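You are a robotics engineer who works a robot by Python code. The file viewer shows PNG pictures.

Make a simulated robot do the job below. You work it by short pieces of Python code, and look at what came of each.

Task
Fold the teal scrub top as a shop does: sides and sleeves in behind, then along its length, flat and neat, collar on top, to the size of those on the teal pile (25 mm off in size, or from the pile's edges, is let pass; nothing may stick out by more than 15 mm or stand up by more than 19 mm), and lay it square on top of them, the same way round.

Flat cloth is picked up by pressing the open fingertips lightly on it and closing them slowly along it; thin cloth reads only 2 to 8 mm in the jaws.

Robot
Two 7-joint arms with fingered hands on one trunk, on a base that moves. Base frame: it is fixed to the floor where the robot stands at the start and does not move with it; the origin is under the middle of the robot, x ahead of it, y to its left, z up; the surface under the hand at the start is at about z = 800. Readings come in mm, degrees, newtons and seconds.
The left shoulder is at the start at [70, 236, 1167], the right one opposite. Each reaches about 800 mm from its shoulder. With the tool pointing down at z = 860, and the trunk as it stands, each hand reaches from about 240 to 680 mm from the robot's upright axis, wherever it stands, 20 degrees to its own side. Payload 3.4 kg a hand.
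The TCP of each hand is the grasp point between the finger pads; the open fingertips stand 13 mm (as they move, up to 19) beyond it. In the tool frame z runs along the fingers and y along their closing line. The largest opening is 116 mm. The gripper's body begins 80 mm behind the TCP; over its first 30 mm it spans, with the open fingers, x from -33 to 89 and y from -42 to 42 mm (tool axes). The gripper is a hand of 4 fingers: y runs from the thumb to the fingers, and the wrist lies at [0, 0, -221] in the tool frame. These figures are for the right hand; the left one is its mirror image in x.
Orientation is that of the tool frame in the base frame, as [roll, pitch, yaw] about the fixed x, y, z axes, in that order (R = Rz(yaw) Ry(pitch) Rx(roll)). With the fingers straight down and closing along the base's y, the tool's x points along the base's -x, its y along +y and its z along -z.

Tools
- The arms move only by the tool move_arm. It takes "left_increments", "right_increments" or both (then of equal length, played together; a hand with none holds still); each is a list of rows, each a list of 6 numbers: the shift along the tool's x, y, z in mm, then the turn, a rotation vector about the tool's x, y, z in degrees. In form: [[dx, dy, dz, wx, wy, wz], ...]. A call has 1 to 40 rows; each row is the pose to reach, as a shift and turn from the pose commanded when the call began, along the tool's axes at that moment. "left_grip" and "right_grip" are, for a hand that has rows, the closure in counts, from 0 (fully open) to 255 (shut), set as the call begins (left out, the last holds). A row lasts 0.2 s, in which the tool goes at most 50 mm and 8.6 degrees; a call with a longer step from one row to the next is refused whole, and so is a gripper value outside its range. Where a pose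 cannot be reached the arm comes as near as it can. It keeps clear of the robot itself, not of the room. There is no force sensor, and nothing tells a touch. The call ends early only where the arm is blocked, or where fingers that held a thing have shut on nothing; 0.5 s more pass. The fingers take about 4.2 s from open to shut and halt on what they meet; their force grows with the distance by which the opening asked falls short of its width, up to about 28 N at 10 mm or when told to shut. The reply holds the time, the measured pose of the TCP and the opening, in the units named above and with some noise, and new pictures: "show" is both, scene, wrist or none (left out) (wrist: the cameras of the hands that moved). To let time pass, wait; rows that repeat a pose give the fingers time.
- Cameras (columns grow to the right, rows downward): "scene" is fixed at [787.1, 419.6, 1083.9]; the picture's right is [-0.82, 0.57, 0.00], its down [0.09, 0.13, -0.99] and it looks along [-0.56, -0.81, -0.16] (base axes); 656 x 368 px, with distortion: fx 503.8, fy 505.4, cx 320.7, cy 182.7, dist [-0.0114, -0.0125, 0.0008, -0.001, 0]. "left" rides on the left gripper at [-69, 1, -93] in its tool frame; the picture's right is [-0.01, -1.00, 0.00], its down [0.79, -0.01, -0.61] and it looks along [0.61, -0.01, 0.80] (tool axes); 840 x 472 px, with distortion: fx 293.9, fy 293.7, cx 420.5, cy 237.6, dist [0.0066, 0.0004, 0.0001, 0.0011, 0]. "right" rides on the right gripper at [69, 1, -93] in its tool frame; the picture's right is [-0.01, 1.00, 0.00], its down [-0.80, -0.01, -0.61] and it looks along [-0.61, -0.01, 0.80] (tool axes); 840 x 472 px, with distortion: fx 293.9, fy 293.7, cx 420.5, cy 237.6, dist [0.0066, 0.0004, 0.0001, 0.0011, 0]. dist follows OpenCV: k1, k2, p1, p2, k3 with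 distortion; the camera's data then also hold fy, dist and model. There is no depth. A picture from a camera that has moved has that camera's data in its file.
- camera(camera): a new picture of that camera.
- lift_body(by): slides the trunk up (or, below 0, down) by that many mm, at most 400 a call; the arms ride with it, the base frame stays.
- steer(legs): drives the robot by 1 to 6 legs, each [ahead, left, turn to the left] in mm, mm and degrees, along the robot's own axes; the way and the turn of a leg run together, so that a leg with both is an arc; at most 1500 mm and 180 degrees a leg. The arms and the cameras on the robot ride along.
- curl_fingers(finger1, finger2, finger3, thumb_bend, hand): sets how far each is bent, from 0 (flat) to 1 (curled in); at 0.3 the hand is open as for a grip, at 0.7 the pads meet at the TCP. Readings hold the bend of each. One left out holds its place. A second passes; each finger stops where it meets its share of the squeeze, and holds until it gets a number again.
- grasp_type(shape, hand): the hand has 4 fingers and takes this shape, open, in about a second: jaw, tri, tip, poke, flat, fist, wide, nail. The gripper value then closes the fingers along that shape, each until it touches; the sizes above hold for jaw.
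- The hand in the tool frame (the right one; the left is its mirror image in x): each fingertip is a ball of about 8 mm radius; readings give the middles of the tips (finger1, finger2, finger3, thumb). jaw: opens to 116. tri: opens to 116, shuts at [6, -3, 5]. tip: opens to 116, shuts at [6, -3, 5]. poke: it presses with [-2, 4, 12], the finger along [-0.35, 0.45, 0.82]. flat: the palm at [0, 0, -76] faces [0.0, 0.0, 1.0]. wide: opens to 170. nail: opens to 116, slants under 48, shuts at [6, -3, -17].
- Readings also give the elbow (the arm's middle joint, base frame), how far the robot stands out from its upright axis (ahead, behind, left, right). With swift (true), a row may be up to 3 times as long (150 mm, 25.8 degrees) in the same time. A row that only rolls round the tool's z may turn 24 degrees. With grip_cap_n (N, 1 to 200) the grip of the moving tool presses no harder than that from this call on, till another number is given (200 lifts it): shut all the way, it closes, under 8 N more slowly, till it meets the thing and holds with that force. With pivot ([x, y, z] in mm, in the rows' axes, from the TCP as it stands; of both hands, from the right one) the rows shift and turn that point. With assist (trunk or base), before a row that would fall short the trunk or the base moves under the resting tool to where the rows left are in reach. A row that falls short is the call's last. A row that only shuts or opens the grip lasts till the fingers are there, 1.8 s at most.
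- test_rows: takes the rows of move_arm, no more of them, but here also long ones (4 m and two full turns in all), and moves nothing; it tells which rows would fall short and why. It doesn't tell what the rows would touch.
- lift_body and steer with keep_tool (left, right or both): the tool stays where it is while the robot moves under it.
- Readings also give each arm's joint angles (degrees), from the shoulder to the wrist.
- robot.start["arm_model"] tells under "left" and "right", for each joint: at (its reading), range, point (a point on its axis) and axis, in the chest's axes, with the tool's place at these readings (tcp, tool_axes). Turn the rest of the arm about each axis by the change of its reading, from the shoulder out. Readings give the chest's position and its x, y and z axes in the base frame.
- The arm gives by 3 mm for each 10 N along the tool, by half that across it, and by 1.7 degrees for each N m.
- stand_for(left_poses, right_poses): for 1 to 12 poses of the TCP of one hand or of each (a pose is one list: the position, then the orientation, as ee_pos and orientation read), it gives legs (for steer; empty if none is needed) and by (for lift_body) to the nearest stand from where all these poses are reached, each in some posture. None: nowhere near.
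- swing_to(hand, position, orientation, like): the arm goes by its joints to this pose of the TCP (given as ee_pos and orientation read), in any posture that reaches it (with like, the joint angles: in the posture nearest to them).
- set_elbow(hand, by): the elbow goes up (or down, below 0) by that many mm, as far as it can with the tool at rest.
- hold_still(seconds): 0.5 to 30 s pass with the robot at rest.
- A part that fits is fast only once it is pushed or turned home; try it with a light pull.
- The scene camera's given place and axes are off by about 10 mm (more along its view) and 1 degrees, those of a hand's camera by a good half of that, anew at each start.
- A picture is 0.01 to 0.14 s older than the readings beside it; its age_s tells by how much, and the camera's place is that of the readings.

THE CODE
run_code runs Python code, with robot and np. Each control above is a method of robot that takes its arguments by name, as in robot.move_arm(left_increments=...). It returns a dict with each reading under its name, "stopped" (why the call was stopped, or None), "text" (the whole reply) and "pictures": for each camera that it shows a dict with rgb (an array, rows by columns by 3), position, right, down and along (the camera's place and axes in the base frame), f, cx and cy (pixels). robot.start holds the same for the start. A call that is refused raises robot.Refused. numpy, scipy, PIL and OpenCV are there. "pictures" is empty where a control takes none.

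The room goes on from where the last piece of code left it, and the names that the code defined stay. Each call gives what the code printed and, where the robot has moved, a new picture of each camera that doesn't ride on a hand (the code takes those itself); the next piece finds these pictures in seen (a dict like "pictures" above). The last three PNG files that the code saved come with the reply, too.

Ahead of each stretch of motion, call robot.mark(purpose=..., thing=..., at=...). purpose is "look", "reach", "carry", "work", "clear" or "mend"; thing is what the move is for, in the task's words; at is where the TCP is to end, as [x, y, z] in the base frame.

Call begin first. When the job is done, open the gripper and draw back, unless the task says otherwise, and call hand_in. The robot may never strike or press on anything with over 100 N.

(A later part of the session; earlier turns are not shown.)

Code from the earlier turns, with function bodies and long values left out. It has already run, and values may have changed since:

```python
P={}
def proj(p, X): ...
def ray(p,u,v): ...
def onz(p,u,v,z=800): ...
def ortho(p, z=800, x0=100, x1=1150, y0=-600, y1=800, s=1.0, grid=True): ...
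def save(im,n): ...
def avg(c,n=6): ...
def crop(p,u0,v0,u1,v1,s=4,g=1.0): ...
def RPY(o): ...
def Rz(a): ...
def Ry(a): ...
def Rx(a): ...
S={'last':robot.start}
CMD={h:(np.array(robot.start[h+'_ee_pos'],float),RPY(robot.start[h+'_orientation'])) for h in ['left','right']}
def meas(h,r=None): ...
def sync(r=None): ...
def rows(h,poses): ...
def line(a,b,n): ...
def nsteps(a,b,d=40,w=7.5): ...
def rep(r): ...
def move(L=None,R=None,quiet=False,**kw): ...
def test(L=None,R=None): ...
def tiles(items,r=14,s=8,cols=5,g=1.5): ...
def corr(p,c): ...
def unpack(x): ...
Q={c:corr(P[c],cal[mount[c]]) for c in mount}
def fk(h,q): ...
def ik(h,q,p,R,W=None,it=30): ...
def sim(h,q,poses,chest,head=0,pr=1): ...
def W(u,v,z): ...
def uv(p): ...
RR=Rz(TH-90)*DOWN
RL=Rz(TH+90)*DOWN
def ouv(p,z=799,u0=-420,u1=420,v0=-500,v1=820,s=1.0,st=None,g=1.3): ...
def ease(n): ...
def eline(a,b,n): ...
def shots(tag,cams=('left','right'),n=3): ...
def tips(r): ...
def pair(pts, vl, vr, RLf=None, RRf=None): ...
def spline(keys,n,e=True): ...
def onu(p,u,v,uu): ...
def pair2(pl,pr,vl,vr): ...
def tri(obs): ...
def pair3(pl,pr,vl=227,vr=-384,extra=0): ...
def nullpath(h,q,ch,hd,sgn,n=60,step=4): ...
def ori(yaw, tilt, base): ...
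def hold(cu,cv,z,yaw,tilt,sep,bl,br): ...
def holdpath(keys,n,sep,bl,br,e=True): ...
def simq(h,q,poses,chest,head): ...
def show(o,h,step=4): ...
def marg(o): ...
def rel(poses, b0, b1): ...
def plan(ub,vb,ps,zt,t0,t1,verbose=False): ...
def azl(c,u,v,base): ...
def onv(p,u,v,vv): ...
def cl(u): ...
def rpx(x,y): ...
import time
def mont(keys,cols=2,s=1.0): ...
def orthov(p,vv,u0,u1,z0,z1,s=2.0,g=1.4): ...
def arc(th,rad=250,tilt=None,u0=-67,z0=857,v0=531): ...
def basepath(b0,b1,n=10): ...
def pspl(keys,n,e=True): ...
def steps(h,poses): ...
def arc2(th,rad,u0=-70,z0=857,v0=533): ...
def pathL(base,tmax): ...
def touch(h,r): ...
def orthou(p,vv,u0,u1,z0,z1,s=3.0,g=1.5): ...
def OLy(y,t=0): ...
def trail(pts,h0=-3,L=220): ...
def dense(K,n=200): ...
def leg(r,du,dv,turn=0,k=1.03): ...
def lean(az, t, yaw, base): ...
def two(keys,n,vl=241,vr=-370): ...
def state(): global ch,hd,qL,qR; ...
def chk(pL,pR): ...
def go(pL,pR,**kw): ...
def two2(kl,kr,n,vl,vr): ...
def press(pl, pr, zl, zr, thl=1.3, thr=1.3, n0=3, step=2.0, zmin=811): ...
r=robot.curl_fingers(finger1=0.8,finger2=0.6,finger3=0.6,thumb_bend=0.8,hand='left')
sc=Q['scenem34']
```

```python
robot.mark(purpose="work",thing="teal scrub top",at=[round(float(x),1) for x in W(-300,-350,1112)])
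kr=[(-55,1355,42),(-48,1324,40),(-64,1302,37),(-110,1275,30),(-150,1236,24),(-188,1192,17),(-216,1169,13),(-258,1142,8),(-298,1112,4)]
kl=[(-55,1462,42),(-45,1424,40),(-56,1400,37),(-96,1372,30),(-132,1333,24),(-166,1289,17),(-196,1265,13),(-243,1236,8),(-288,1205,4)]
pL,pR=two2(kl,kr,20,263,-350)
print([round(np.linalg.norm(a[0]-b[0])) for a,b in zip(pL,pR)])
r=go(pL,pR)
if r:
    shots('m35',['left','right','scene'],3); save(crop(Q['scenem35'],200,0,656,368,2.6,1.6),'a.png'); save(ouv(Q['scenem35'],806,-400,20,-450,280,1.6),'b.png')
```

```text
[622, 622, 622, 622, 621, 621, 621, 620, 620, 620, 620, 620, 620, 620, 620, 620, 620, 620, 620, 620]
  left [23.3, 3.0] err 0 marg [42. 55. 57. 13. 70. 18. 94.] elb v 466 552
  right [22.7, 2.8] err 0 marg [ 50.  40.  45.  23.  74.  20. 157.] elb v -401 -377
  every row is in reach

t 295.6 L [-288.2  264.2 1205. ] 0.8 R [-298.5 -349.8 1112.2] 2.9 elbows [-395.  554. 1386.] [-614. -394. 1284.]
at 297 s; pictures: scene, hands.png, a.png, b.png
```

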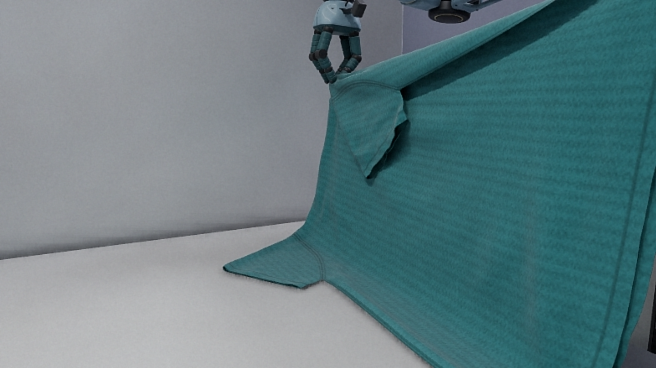

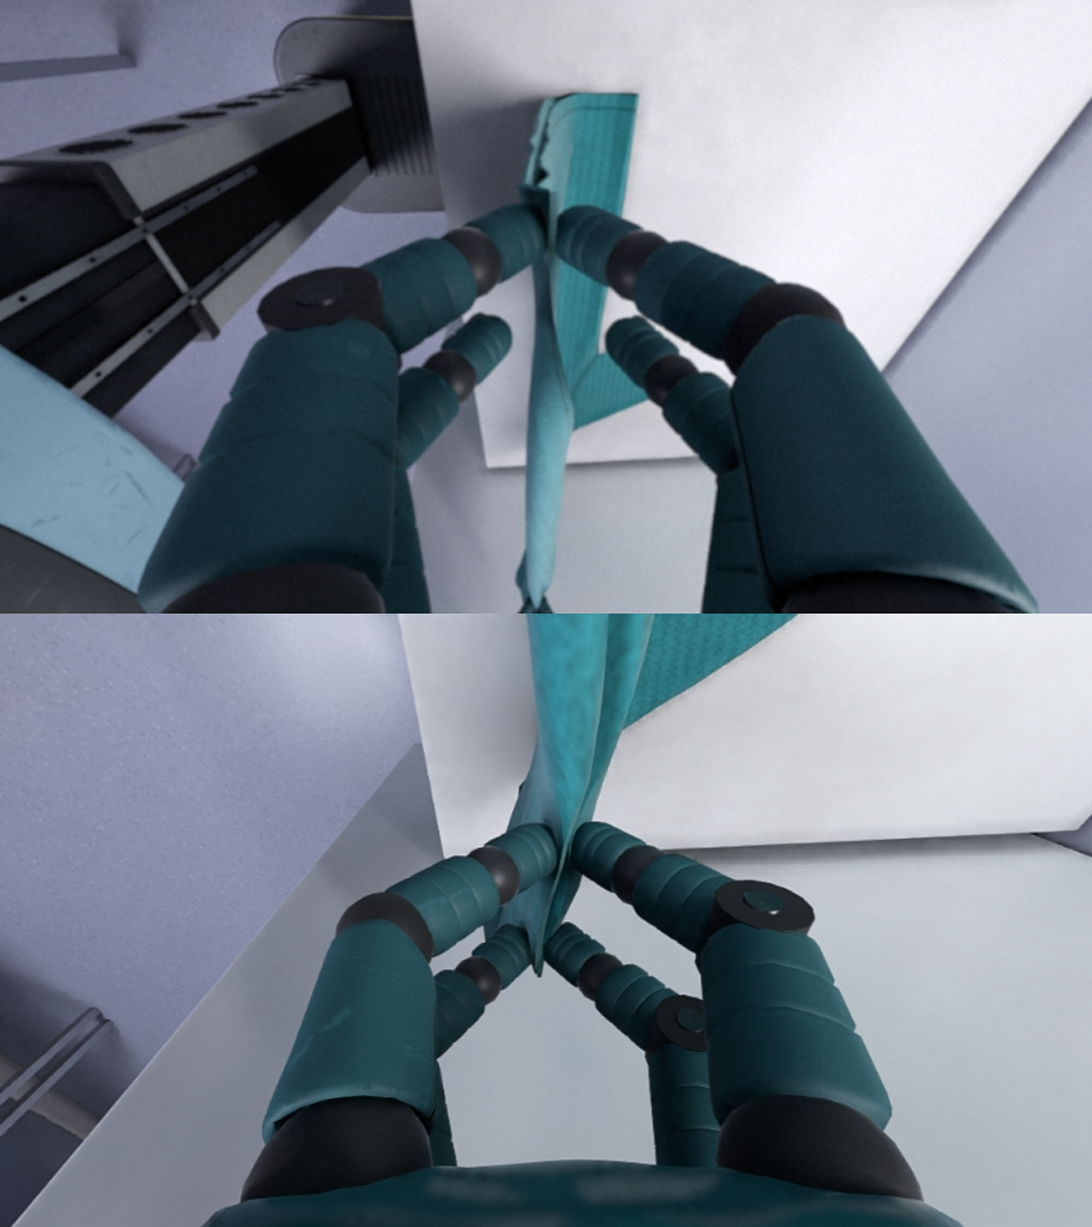

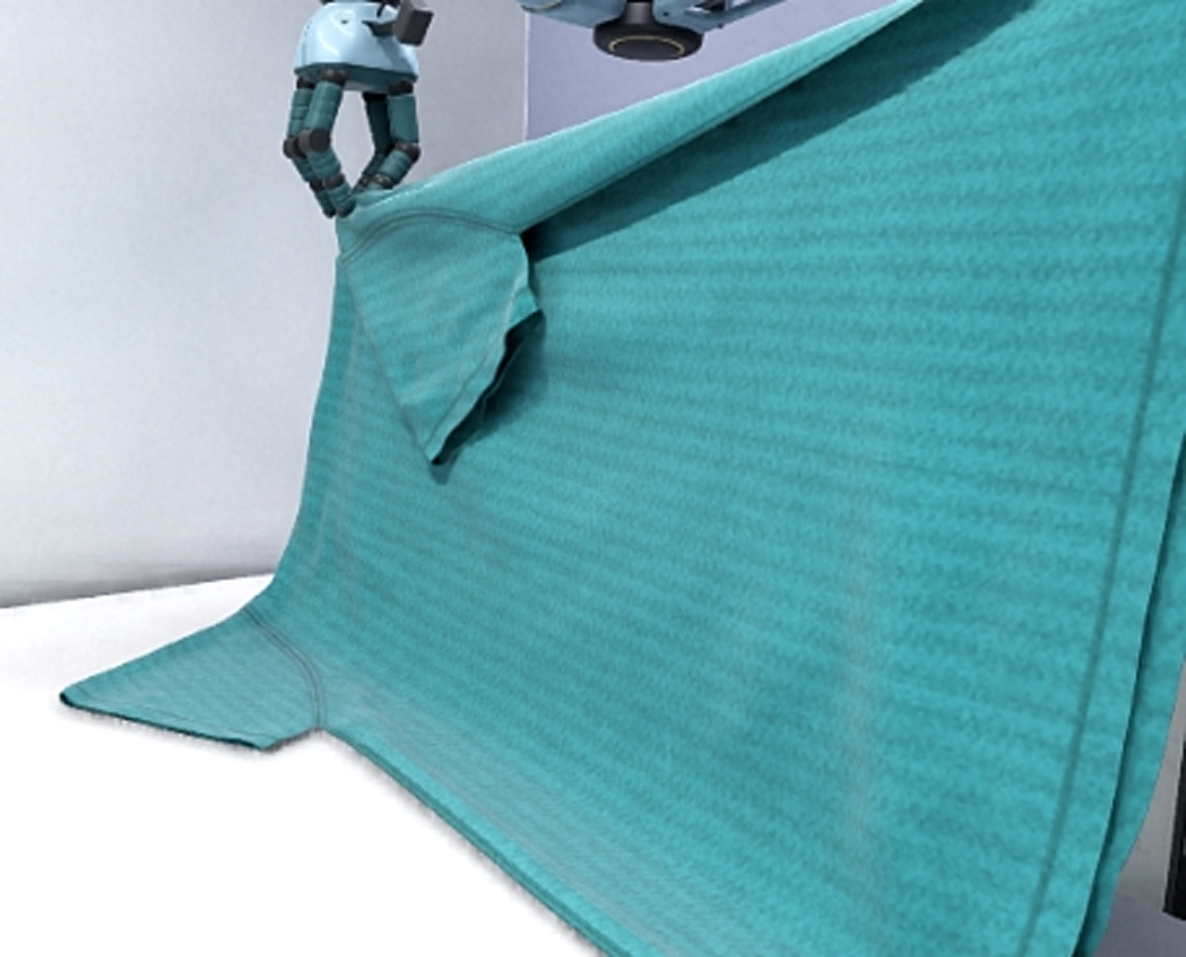

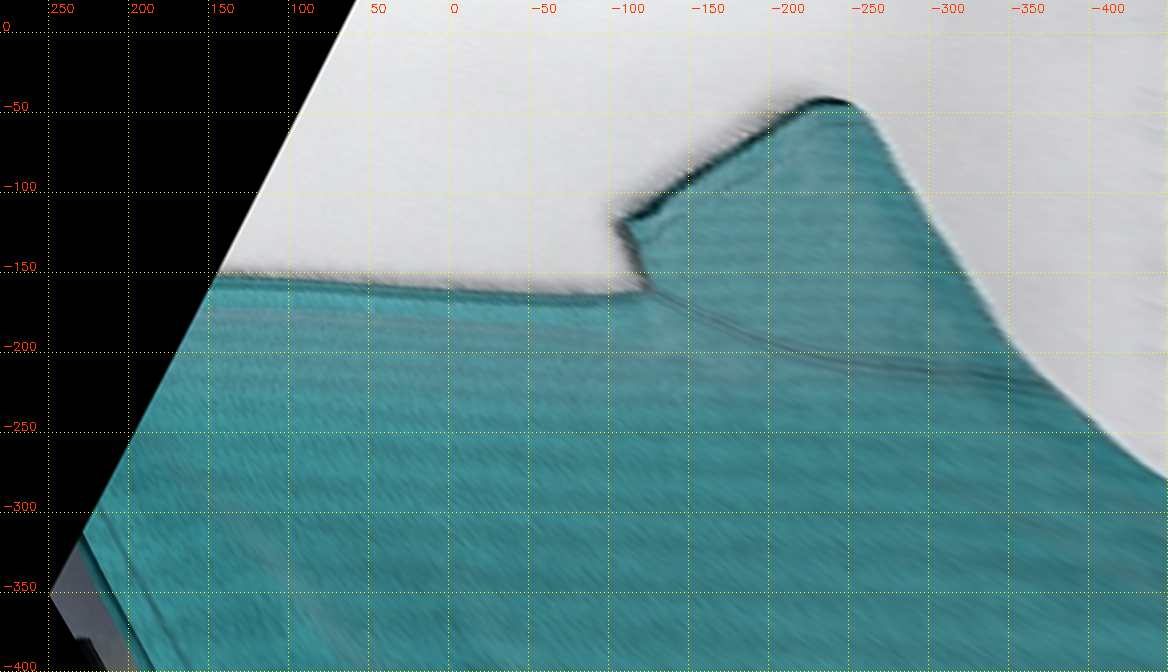

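```python
print(onz(Q['leftm35'],490,72,806), uv(onz(Q['leftm35'],490,72,806)))
robot.mark(purpose="work",thing="teal scrub top",at=[round(float(x),1) for x in W(118,262,822)])
kr=[(-298,1112,4),(-311,1088,1),(-303,1068,0),(-272,1056,-2),(-225,1022,-4),(-180,982,-4)]
kl=[(-288,1205,4),(-294,1182,1),(-281,1166,0),(-246,1158,-2),(-185,1112,-4),(-125,1060,-4)]
pL,pR=two2(kl,kr,12,263,-350)
print([round(np.linalg.norm(a[0]-b[0])) for a,b in zip(pL,pR)])
r=go(pL,pR)
if r:
    r=robot.lift_body(by=-170,keep_tool='both'); print(r['stopped'])
    r=robot.steer(legs=[[104,0,0]],keep_tool='both'); S['last']=r; sync(r); print(r['stopped'],uv(np.array(r['chest position'])),uv(np.array(r['right_elbow']))); tips(r)
    shots('m36',['left','right','scene'],2)
```

```text
[421.32116686 219.49912175 806.        ] [-166.44403386  264.11482297  806.        ]
[620, 619, 620, 622, 622, 621, 621, 621, 620, 620, 620, 620]
  left [25.3, 1.8] err 0 marg [56. 58. 45. 13. 82. 21. 94.] elb v 480 552
  right [21.6, 1.4] err 0 marg [ 62.  39.  31.  23.  69.  20. 157.] elb v -400 -377
  every row is in reach

t 299.6 L [-124.8  265.  1060.1] 0.8 R [-179.4 -350.5  982.1] 2.9 elbows [-322.  485. 1325.] [-454. -378. 1307.]
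None
None [-523.65315015  109.75626786 1138.7       ] [-458.91233761 -400.35919671 1130.9       ]
    left uv [-125.2  264.9 1060.8] cmd [-125.2  264.9 1060.8] tipz [1057.8 1057.2 1054.9 1057.4] tips [[11.7, 3.8], [23.9, 5.2], [-21.6, 4.5], [-5.0, 3.1]] open 0.8 [0.68, 0.6, 0.6, 0.74]
    right uv [-179.8 -350.6  983.1] cmd [-179.8 -350.6  983.1] tipz [977.4 979.8 980.9 978.9] tips [[11.5, 4.9], [2.3, 3.2], [-14.4, 3.2], [-6.3, 4.6]] open 2.9 [0.68, 0.73, 0.66, 0.71]
at 306 s; pictures: scene, hands.png
```

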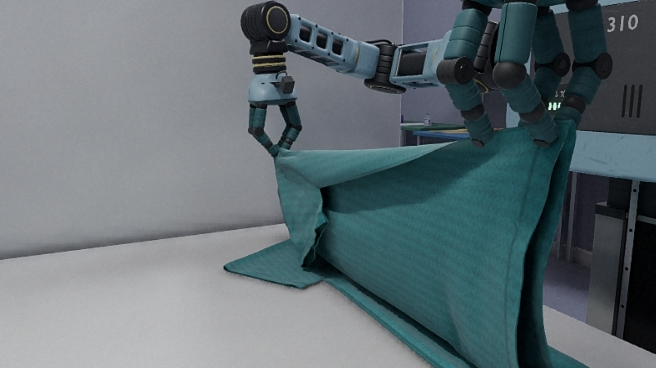

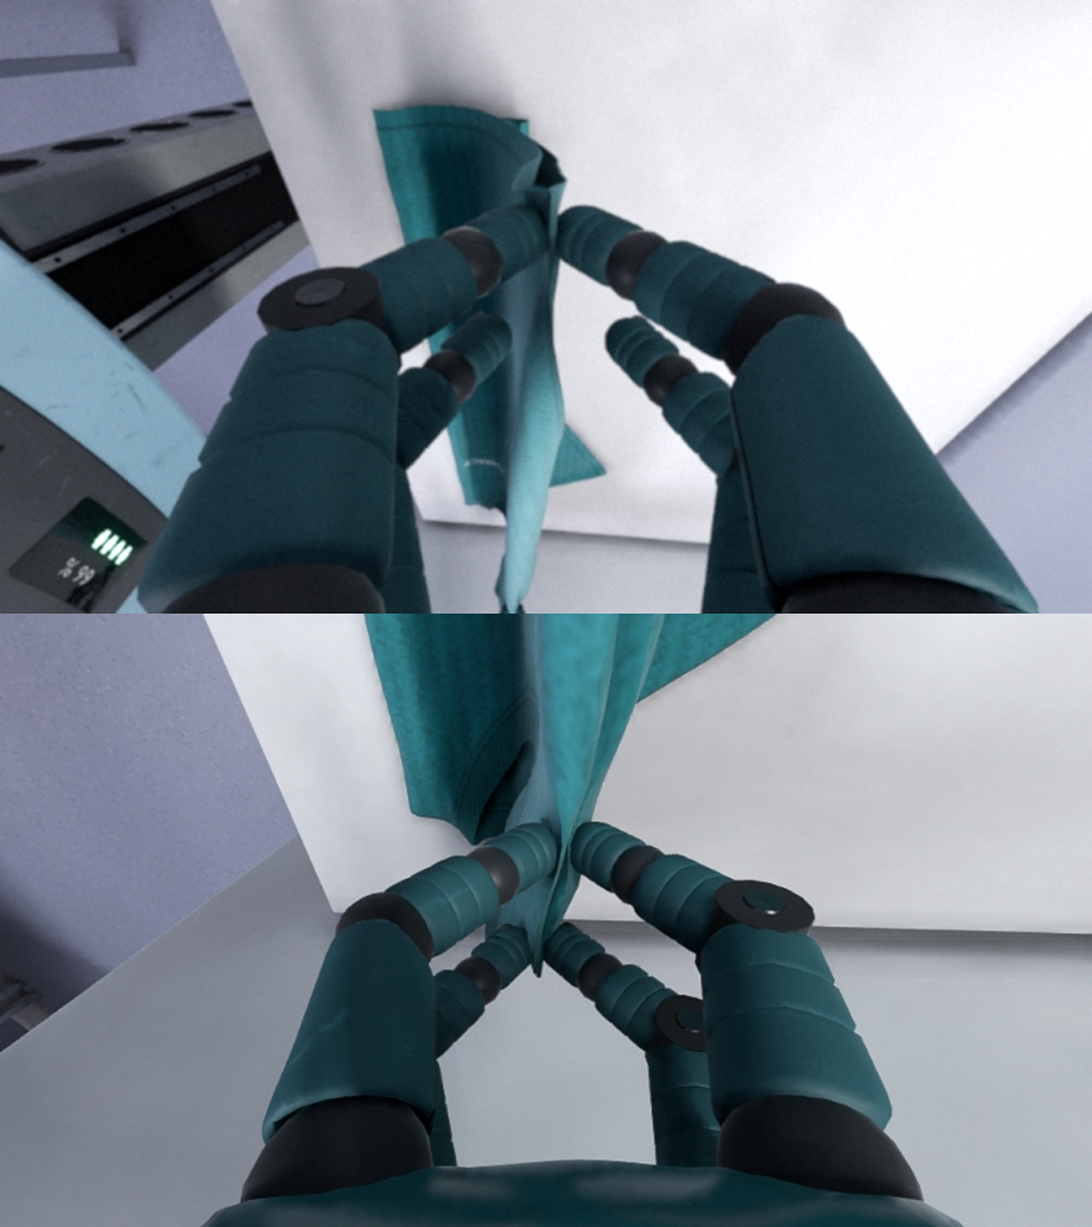

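```python
state()
shots('m37',['scene','left','right'])
print(S['last']['text'][:1500])
```

```text
time: 305.7
left_ee_pos: [462.2, 213.9, 1060.8]
left_orientation: [176.3, 0.0, -98.9]
left_opening: 0.8
left_shape: fingers
left_bend: [0.68, 0.6, 0.6, 0.74]
left_fingertips: [[-19.0, 11.7, 3.8], [19.4, 23.9, 5.2], [19.5, -21.6, 4.5], [-19.2, -5.0, 3.1]]
left_joint angles: [113.7, 46.5, -91.1, 109.8, -65.6, 100.9, 65.7]
left_elbow: [366.0, 492.0, 1222.0]
right_ee_pos: [313.5, -385.8, 983.1]
right_orientation: [-176.2, 0.1, 81.2]
right_opening: 2.9
right_shape: jaw
right_bend: [0.68, 0.73, 0.66, 0.71]
right_fingertips: [[18.7, 11.5, 4.9], [-19.5, 2.3, 3.2], [-19.4, -14.4, 3.2], [19.5, -6.3, 4.6]]
right_joint angles: [116.8, 96.8, -102.8, 111.8, 93.2, -107.5, 15.8]
right_elbow: [30.0, -392.0, 1130.9]
trunk travel left (down, up): [-645.0, 295.0]
robot x, y, heading: [44.4, 123.8, -9.1]
stands out: [460.0, 260.0, 480.0, 570.0]
chest position: [44.6, 122.0, 1138.7]
chest axes: [[0.9876, -0.1571, -0.0018], [0.1571, 0.9876, 0.0009], [0.0016, -0.0012, 1.0]]
at 307 s; pictures: hands.png
```

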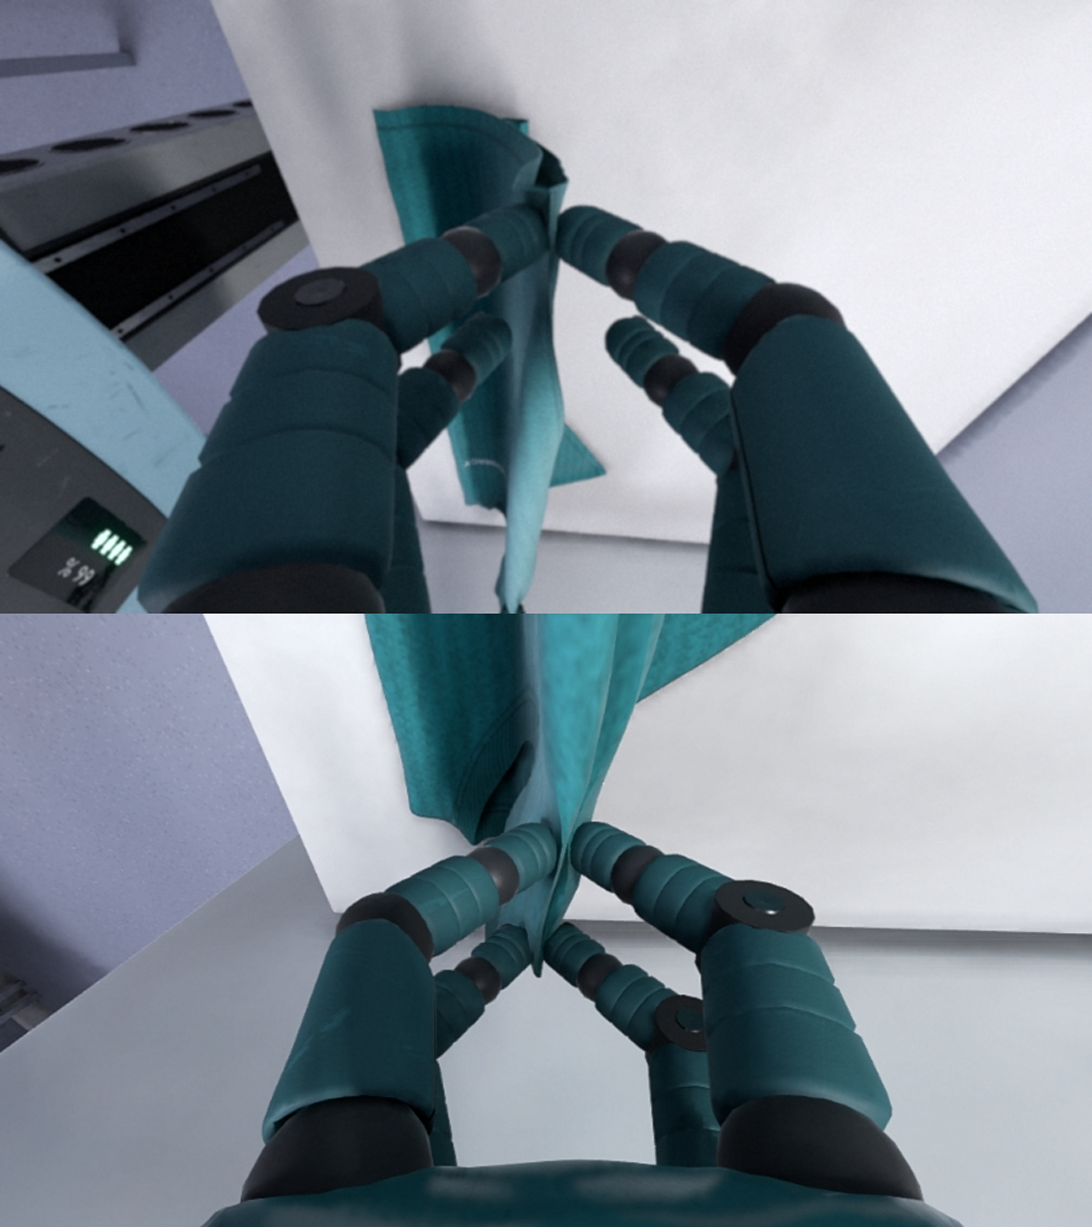

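```python
import PIL.Image as Im
im=P['scenem37']['rgb'] if isinstance(P['scenem37'],dict) else None
Im.fromarray(Q['scenem37']['rgb'].astype(np.uint8)).resize((1312,736),Im.LANCZOS).save('sc.png')
print(CMD)
```

```text
{'left': (array([ 462.2,  213.9, 1060.8]), Rotation.from_matrix(array([[-1.54710386e-01, -9.85900580e-01, -6.37553306e-02],
                            [-9.87959866e-01,  1.54387911e-01,  9.98381834e-03],
                            [-6.93889390e-18,  6.45323083e-02, -9.97915618e-01]]))), 'right': (array([ 313.5, -385.8,  983.1]), Rotation.from_matrix(array([[ 0.1529856 ,  0.98603803, -0.06576017],
                            [ 0.98822688, -0.1527638 ,  0.00841798],
                            [-0.00174533, -0.0662738 , -0.99779995]])))}
at 307 s; pictures: sc.png
```

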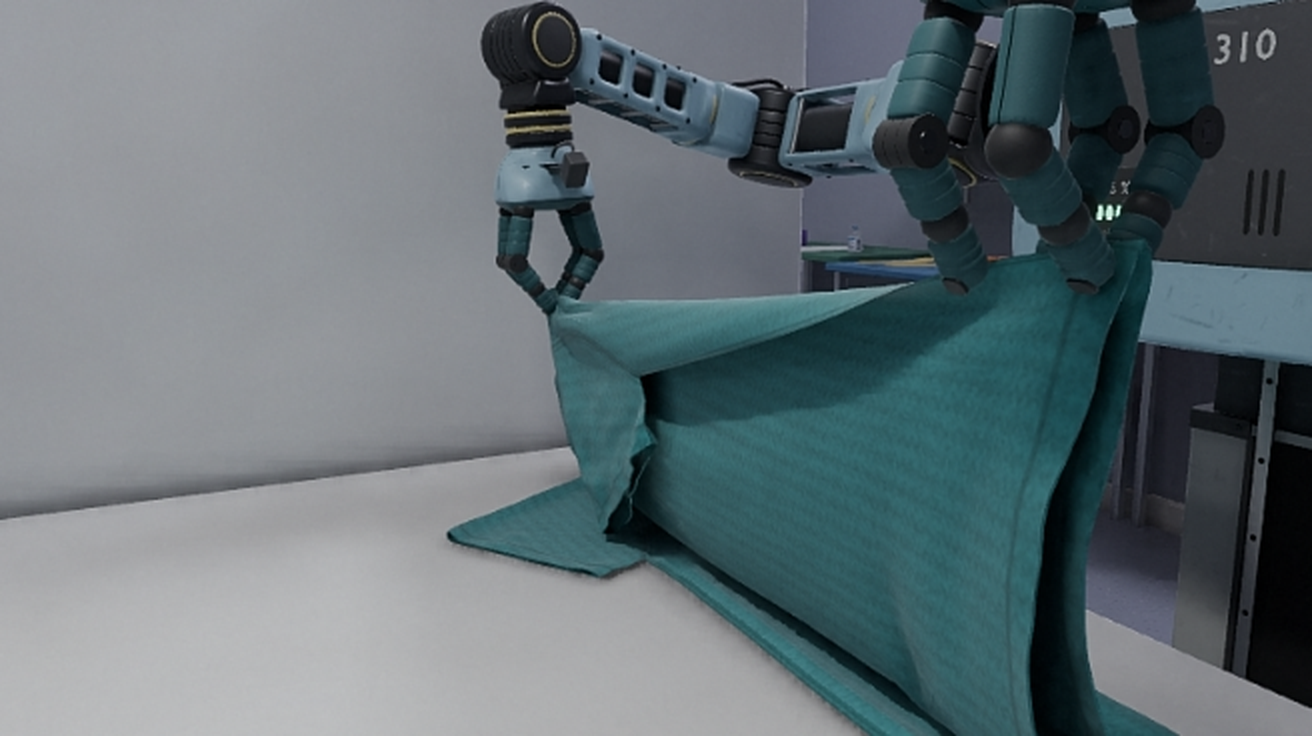

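```python
a=ouv(Q['leftm37'],806,-400,50,-480,380,1.5,g=1.6)
b=ouv(Q['rightm37'],806,-400,50,-480,380,1.5,g=1.6)
c=ouv(Q['scenem37'],803,-400,50,-480,380,1.5,g=1.6)
save(np.vstack([a,b]),'o.png'); save(c,'o2.png')
```

```text
at 307 s; pictures: o.png, o2.png
```

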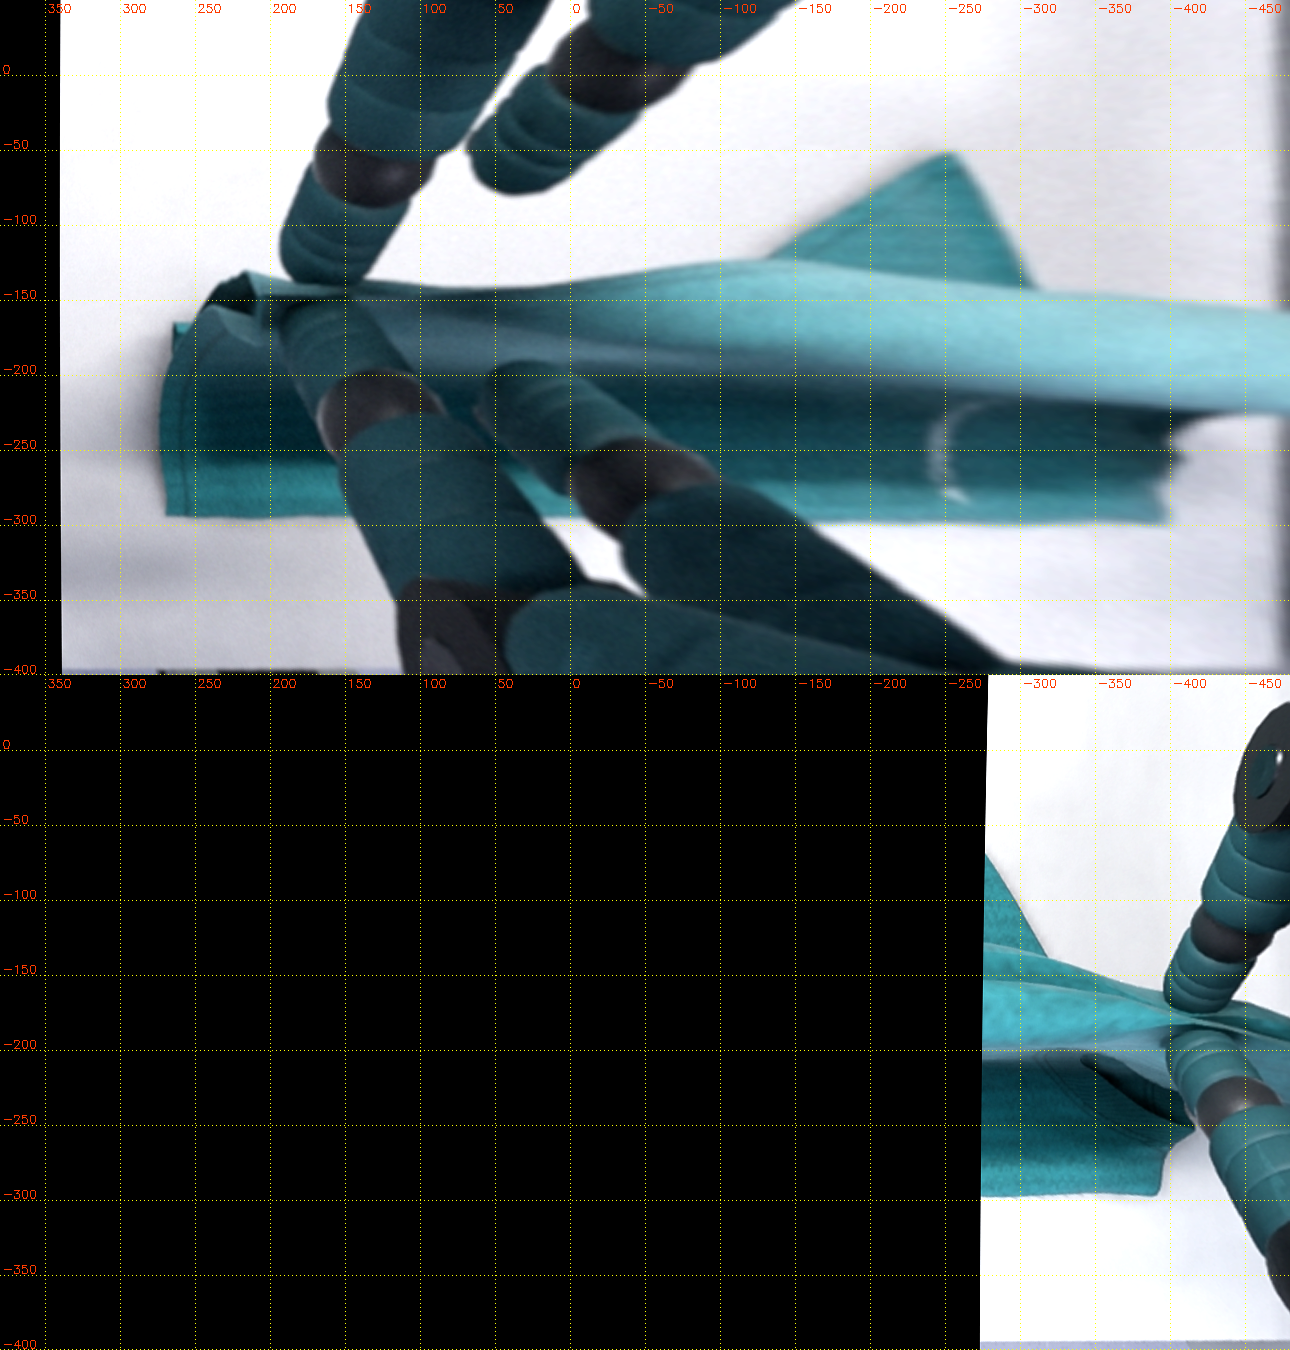

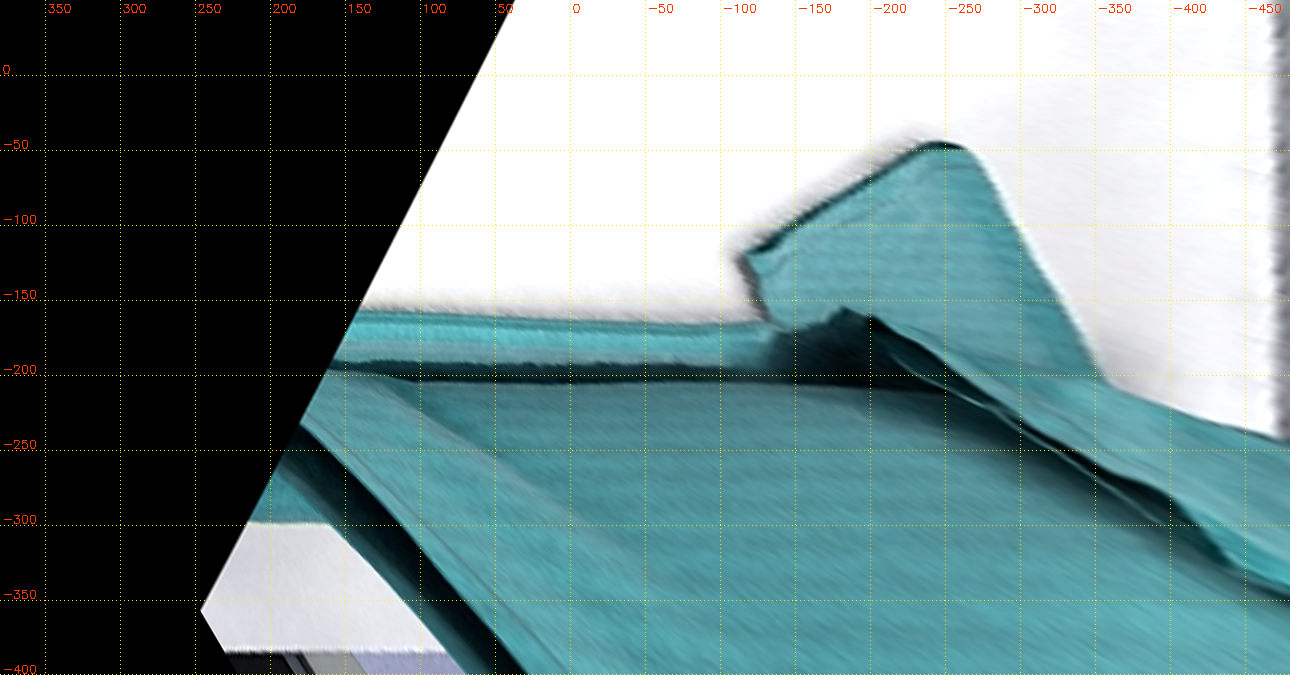

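```python
robot.mark(purpose='work',thing='teal scrub top: lay the body over the first side',at=W(98,260,830).tolist())
n=14
a=spline([(-125,1061,-4,265),(-12,945,3,263),(98,830,12,260)],n); b=spline([(-180,983,-4,-350.6),(-97,917,-4,-350),(-18,852,-4,-349)],n)
pL=[(W(p[0],p[3],p[1]),ori(0,p[2],RL)) for p in a]; pR=[(W(p[0],p[3],p[1]),ori(0,p[2],RR)) for p in b]
print([round(float(np.linalg.norm(x[0]-y[0]))) for x,y in zip(pL,pR)])
r=go(pL,pR)
shots('m38',['scene','left','right'])
a=ouv(Q['leftm38'],806,-350,180,-480,380,1.3,g=1.5)
c=ouv(Q['scenem38'],806,-350,180,-480,380,1.3,g=1.5)
save(np.vstack([a,c]),'o.png')
```

```text
[623, 622, 621, 621, 620, 620, 620, 619, 619, 619, 620, 620, 620, 620]
  left [28.6, 1.5] err 0 marg [ 58.  46.  43.  36.  70.  15. 108.] elb v 426 521
  right [18.5, 0.2] err 0 marg [ 54.  52.  34.  34.  64.   9. 157.] elb v -401 -350
  every row is in reach

t 310.9 L [ 98.8 259.7 829.6] 0.8 R [ -17.2 -348.9  851.6] 2.9 elbows [-194.  430. 1120.] [-302. -353. 1146.]
at 311 s; pictures: scene, hands.png, o.png
```

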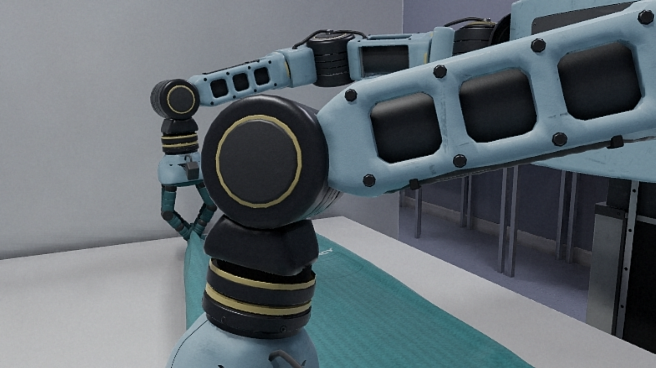

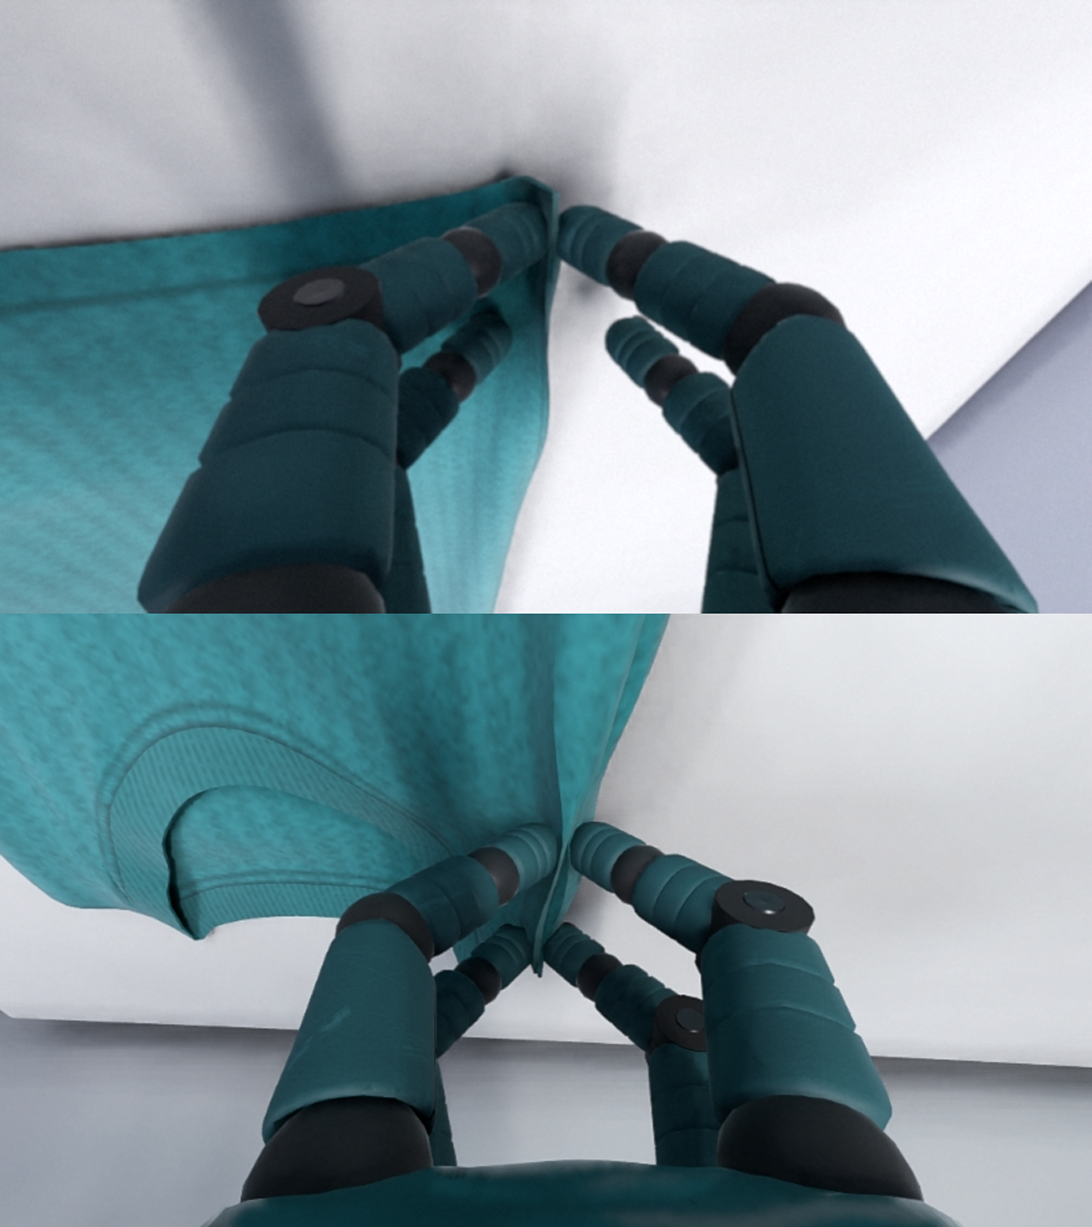

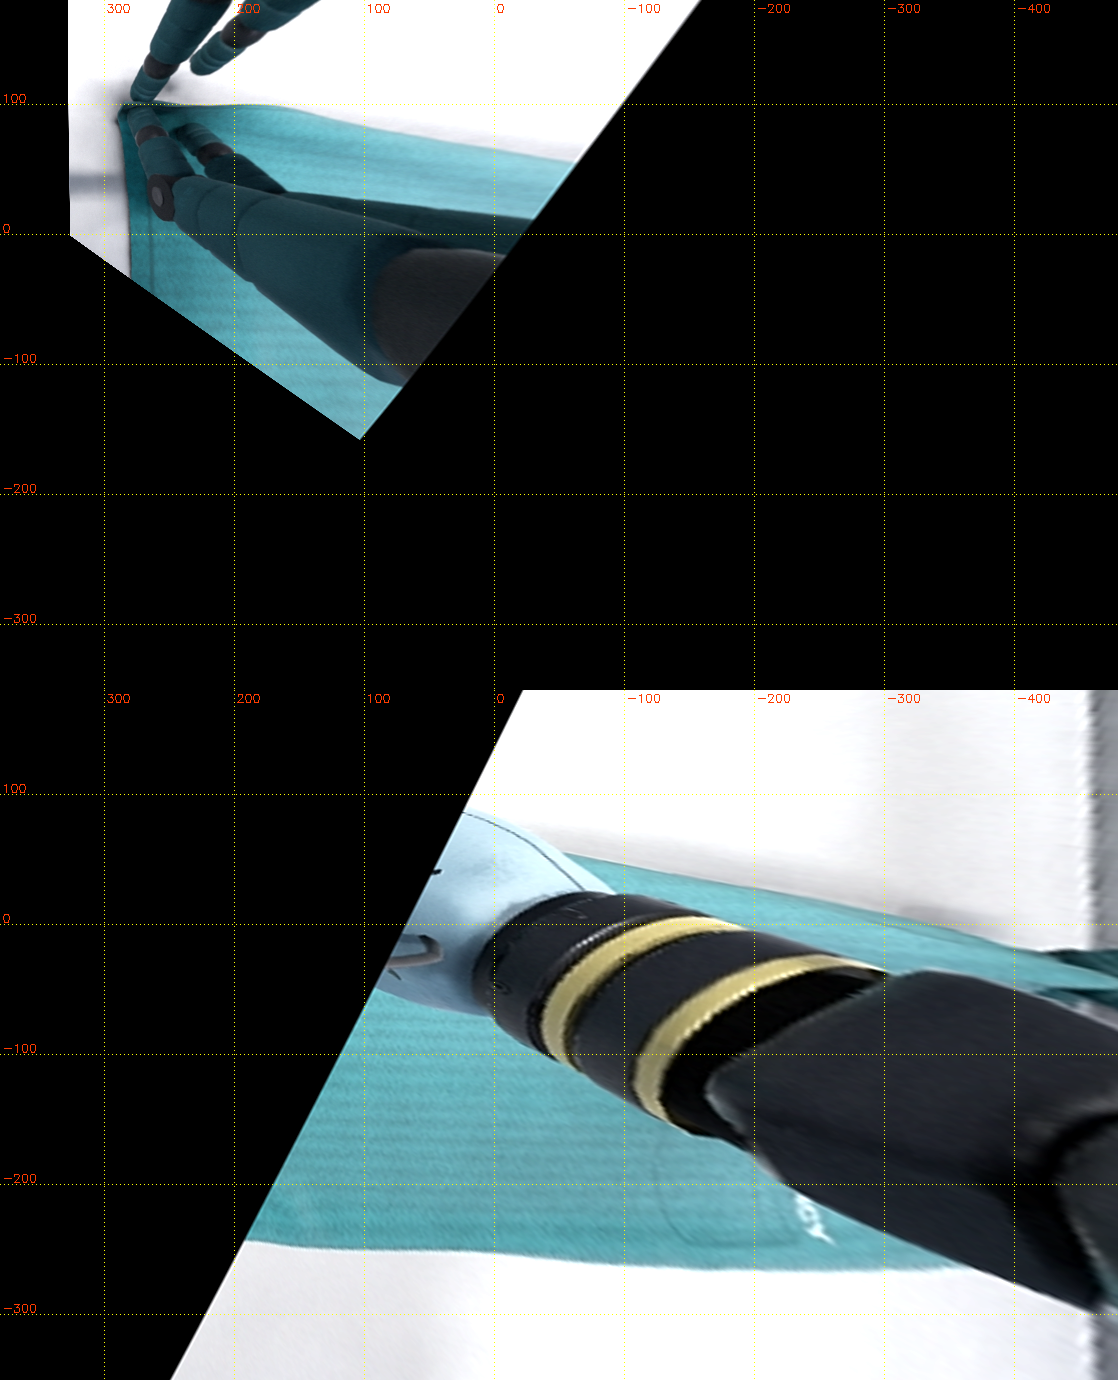

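```python
b=ouv(Q['rightm38'],810,-330,60,-470,-230,3,g=1.5)
c=crop(P['scenem38'],280,200,600,368,4,1.4)
save(b,'o.png'); save(c,'o2.png')
```

```text
at 311 s; pictures: o.png, o2.png
```

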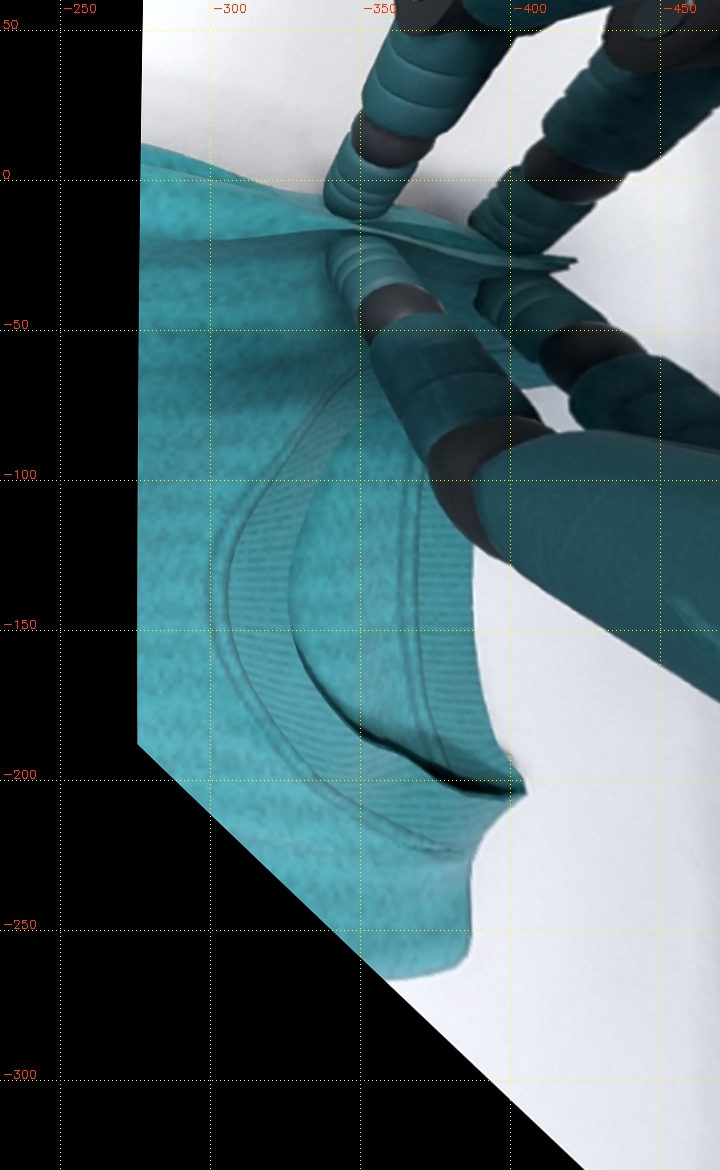

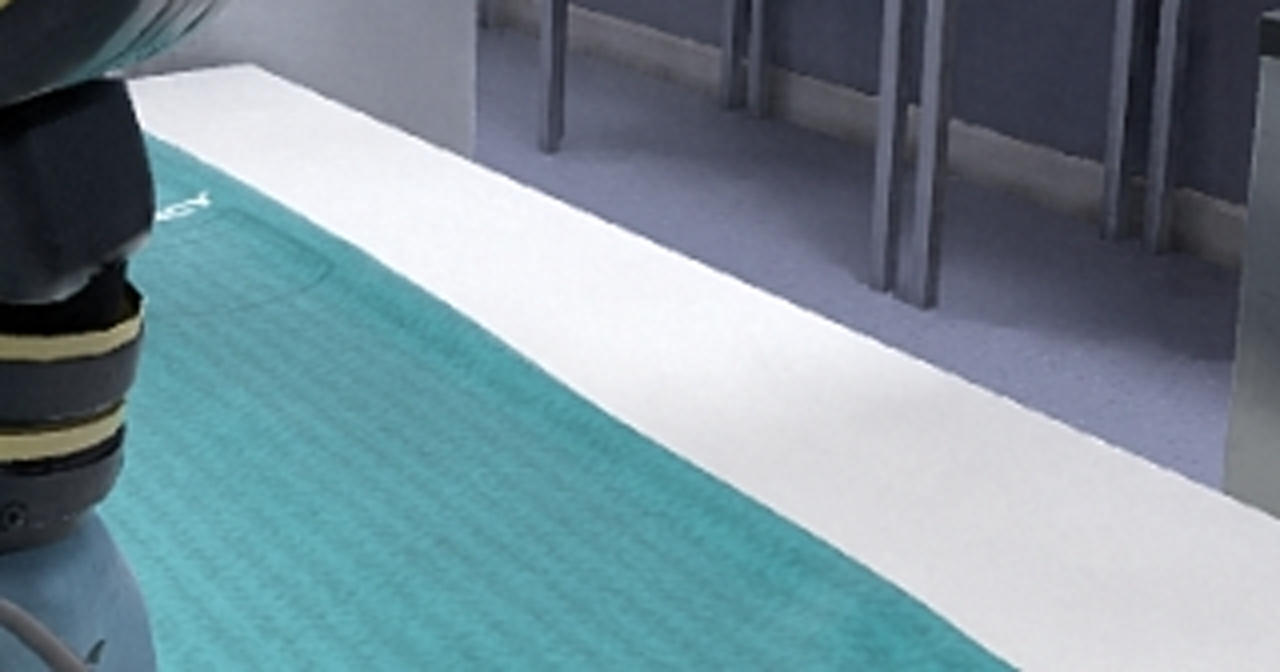

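```python
robot.mark(purpose='reach',thing='teal scrub top: hem at the second fold line',at=W(8,247,818).tolist())
keys=[CMD['left'],(W(104,260,834),ori(0,12,RL)),(W(98,258,862),ori(0,10,RL)),(W(50,252,872),ori(0,4,RL)),(W(10,247,856),ori(0,0,RL))]
pL=[CMD['left']]+pspl(keys,8)
print(chk(pL,None))
r=move(pL,None,quiet=True,left_grip=140)
print(r['left_opening'],uv(np.array(r['left_ee_pos'])))
shots('m39',['scene','left','right'])
a=ouv(Q['leftm39'],806,-180,180,80,340,3,g=1.5)
save(a,'o.png')
```

```text
left [22.7, 2.4] err 0 marg [ 78.  45.  43.  59.  70.  37. 122.] elb v 422 457
  every row is in reach

True
52.4 [ 10.67909368 246.38475391 855.9       ]
at 314 s; pictures: scene, hands.png, o.png
```

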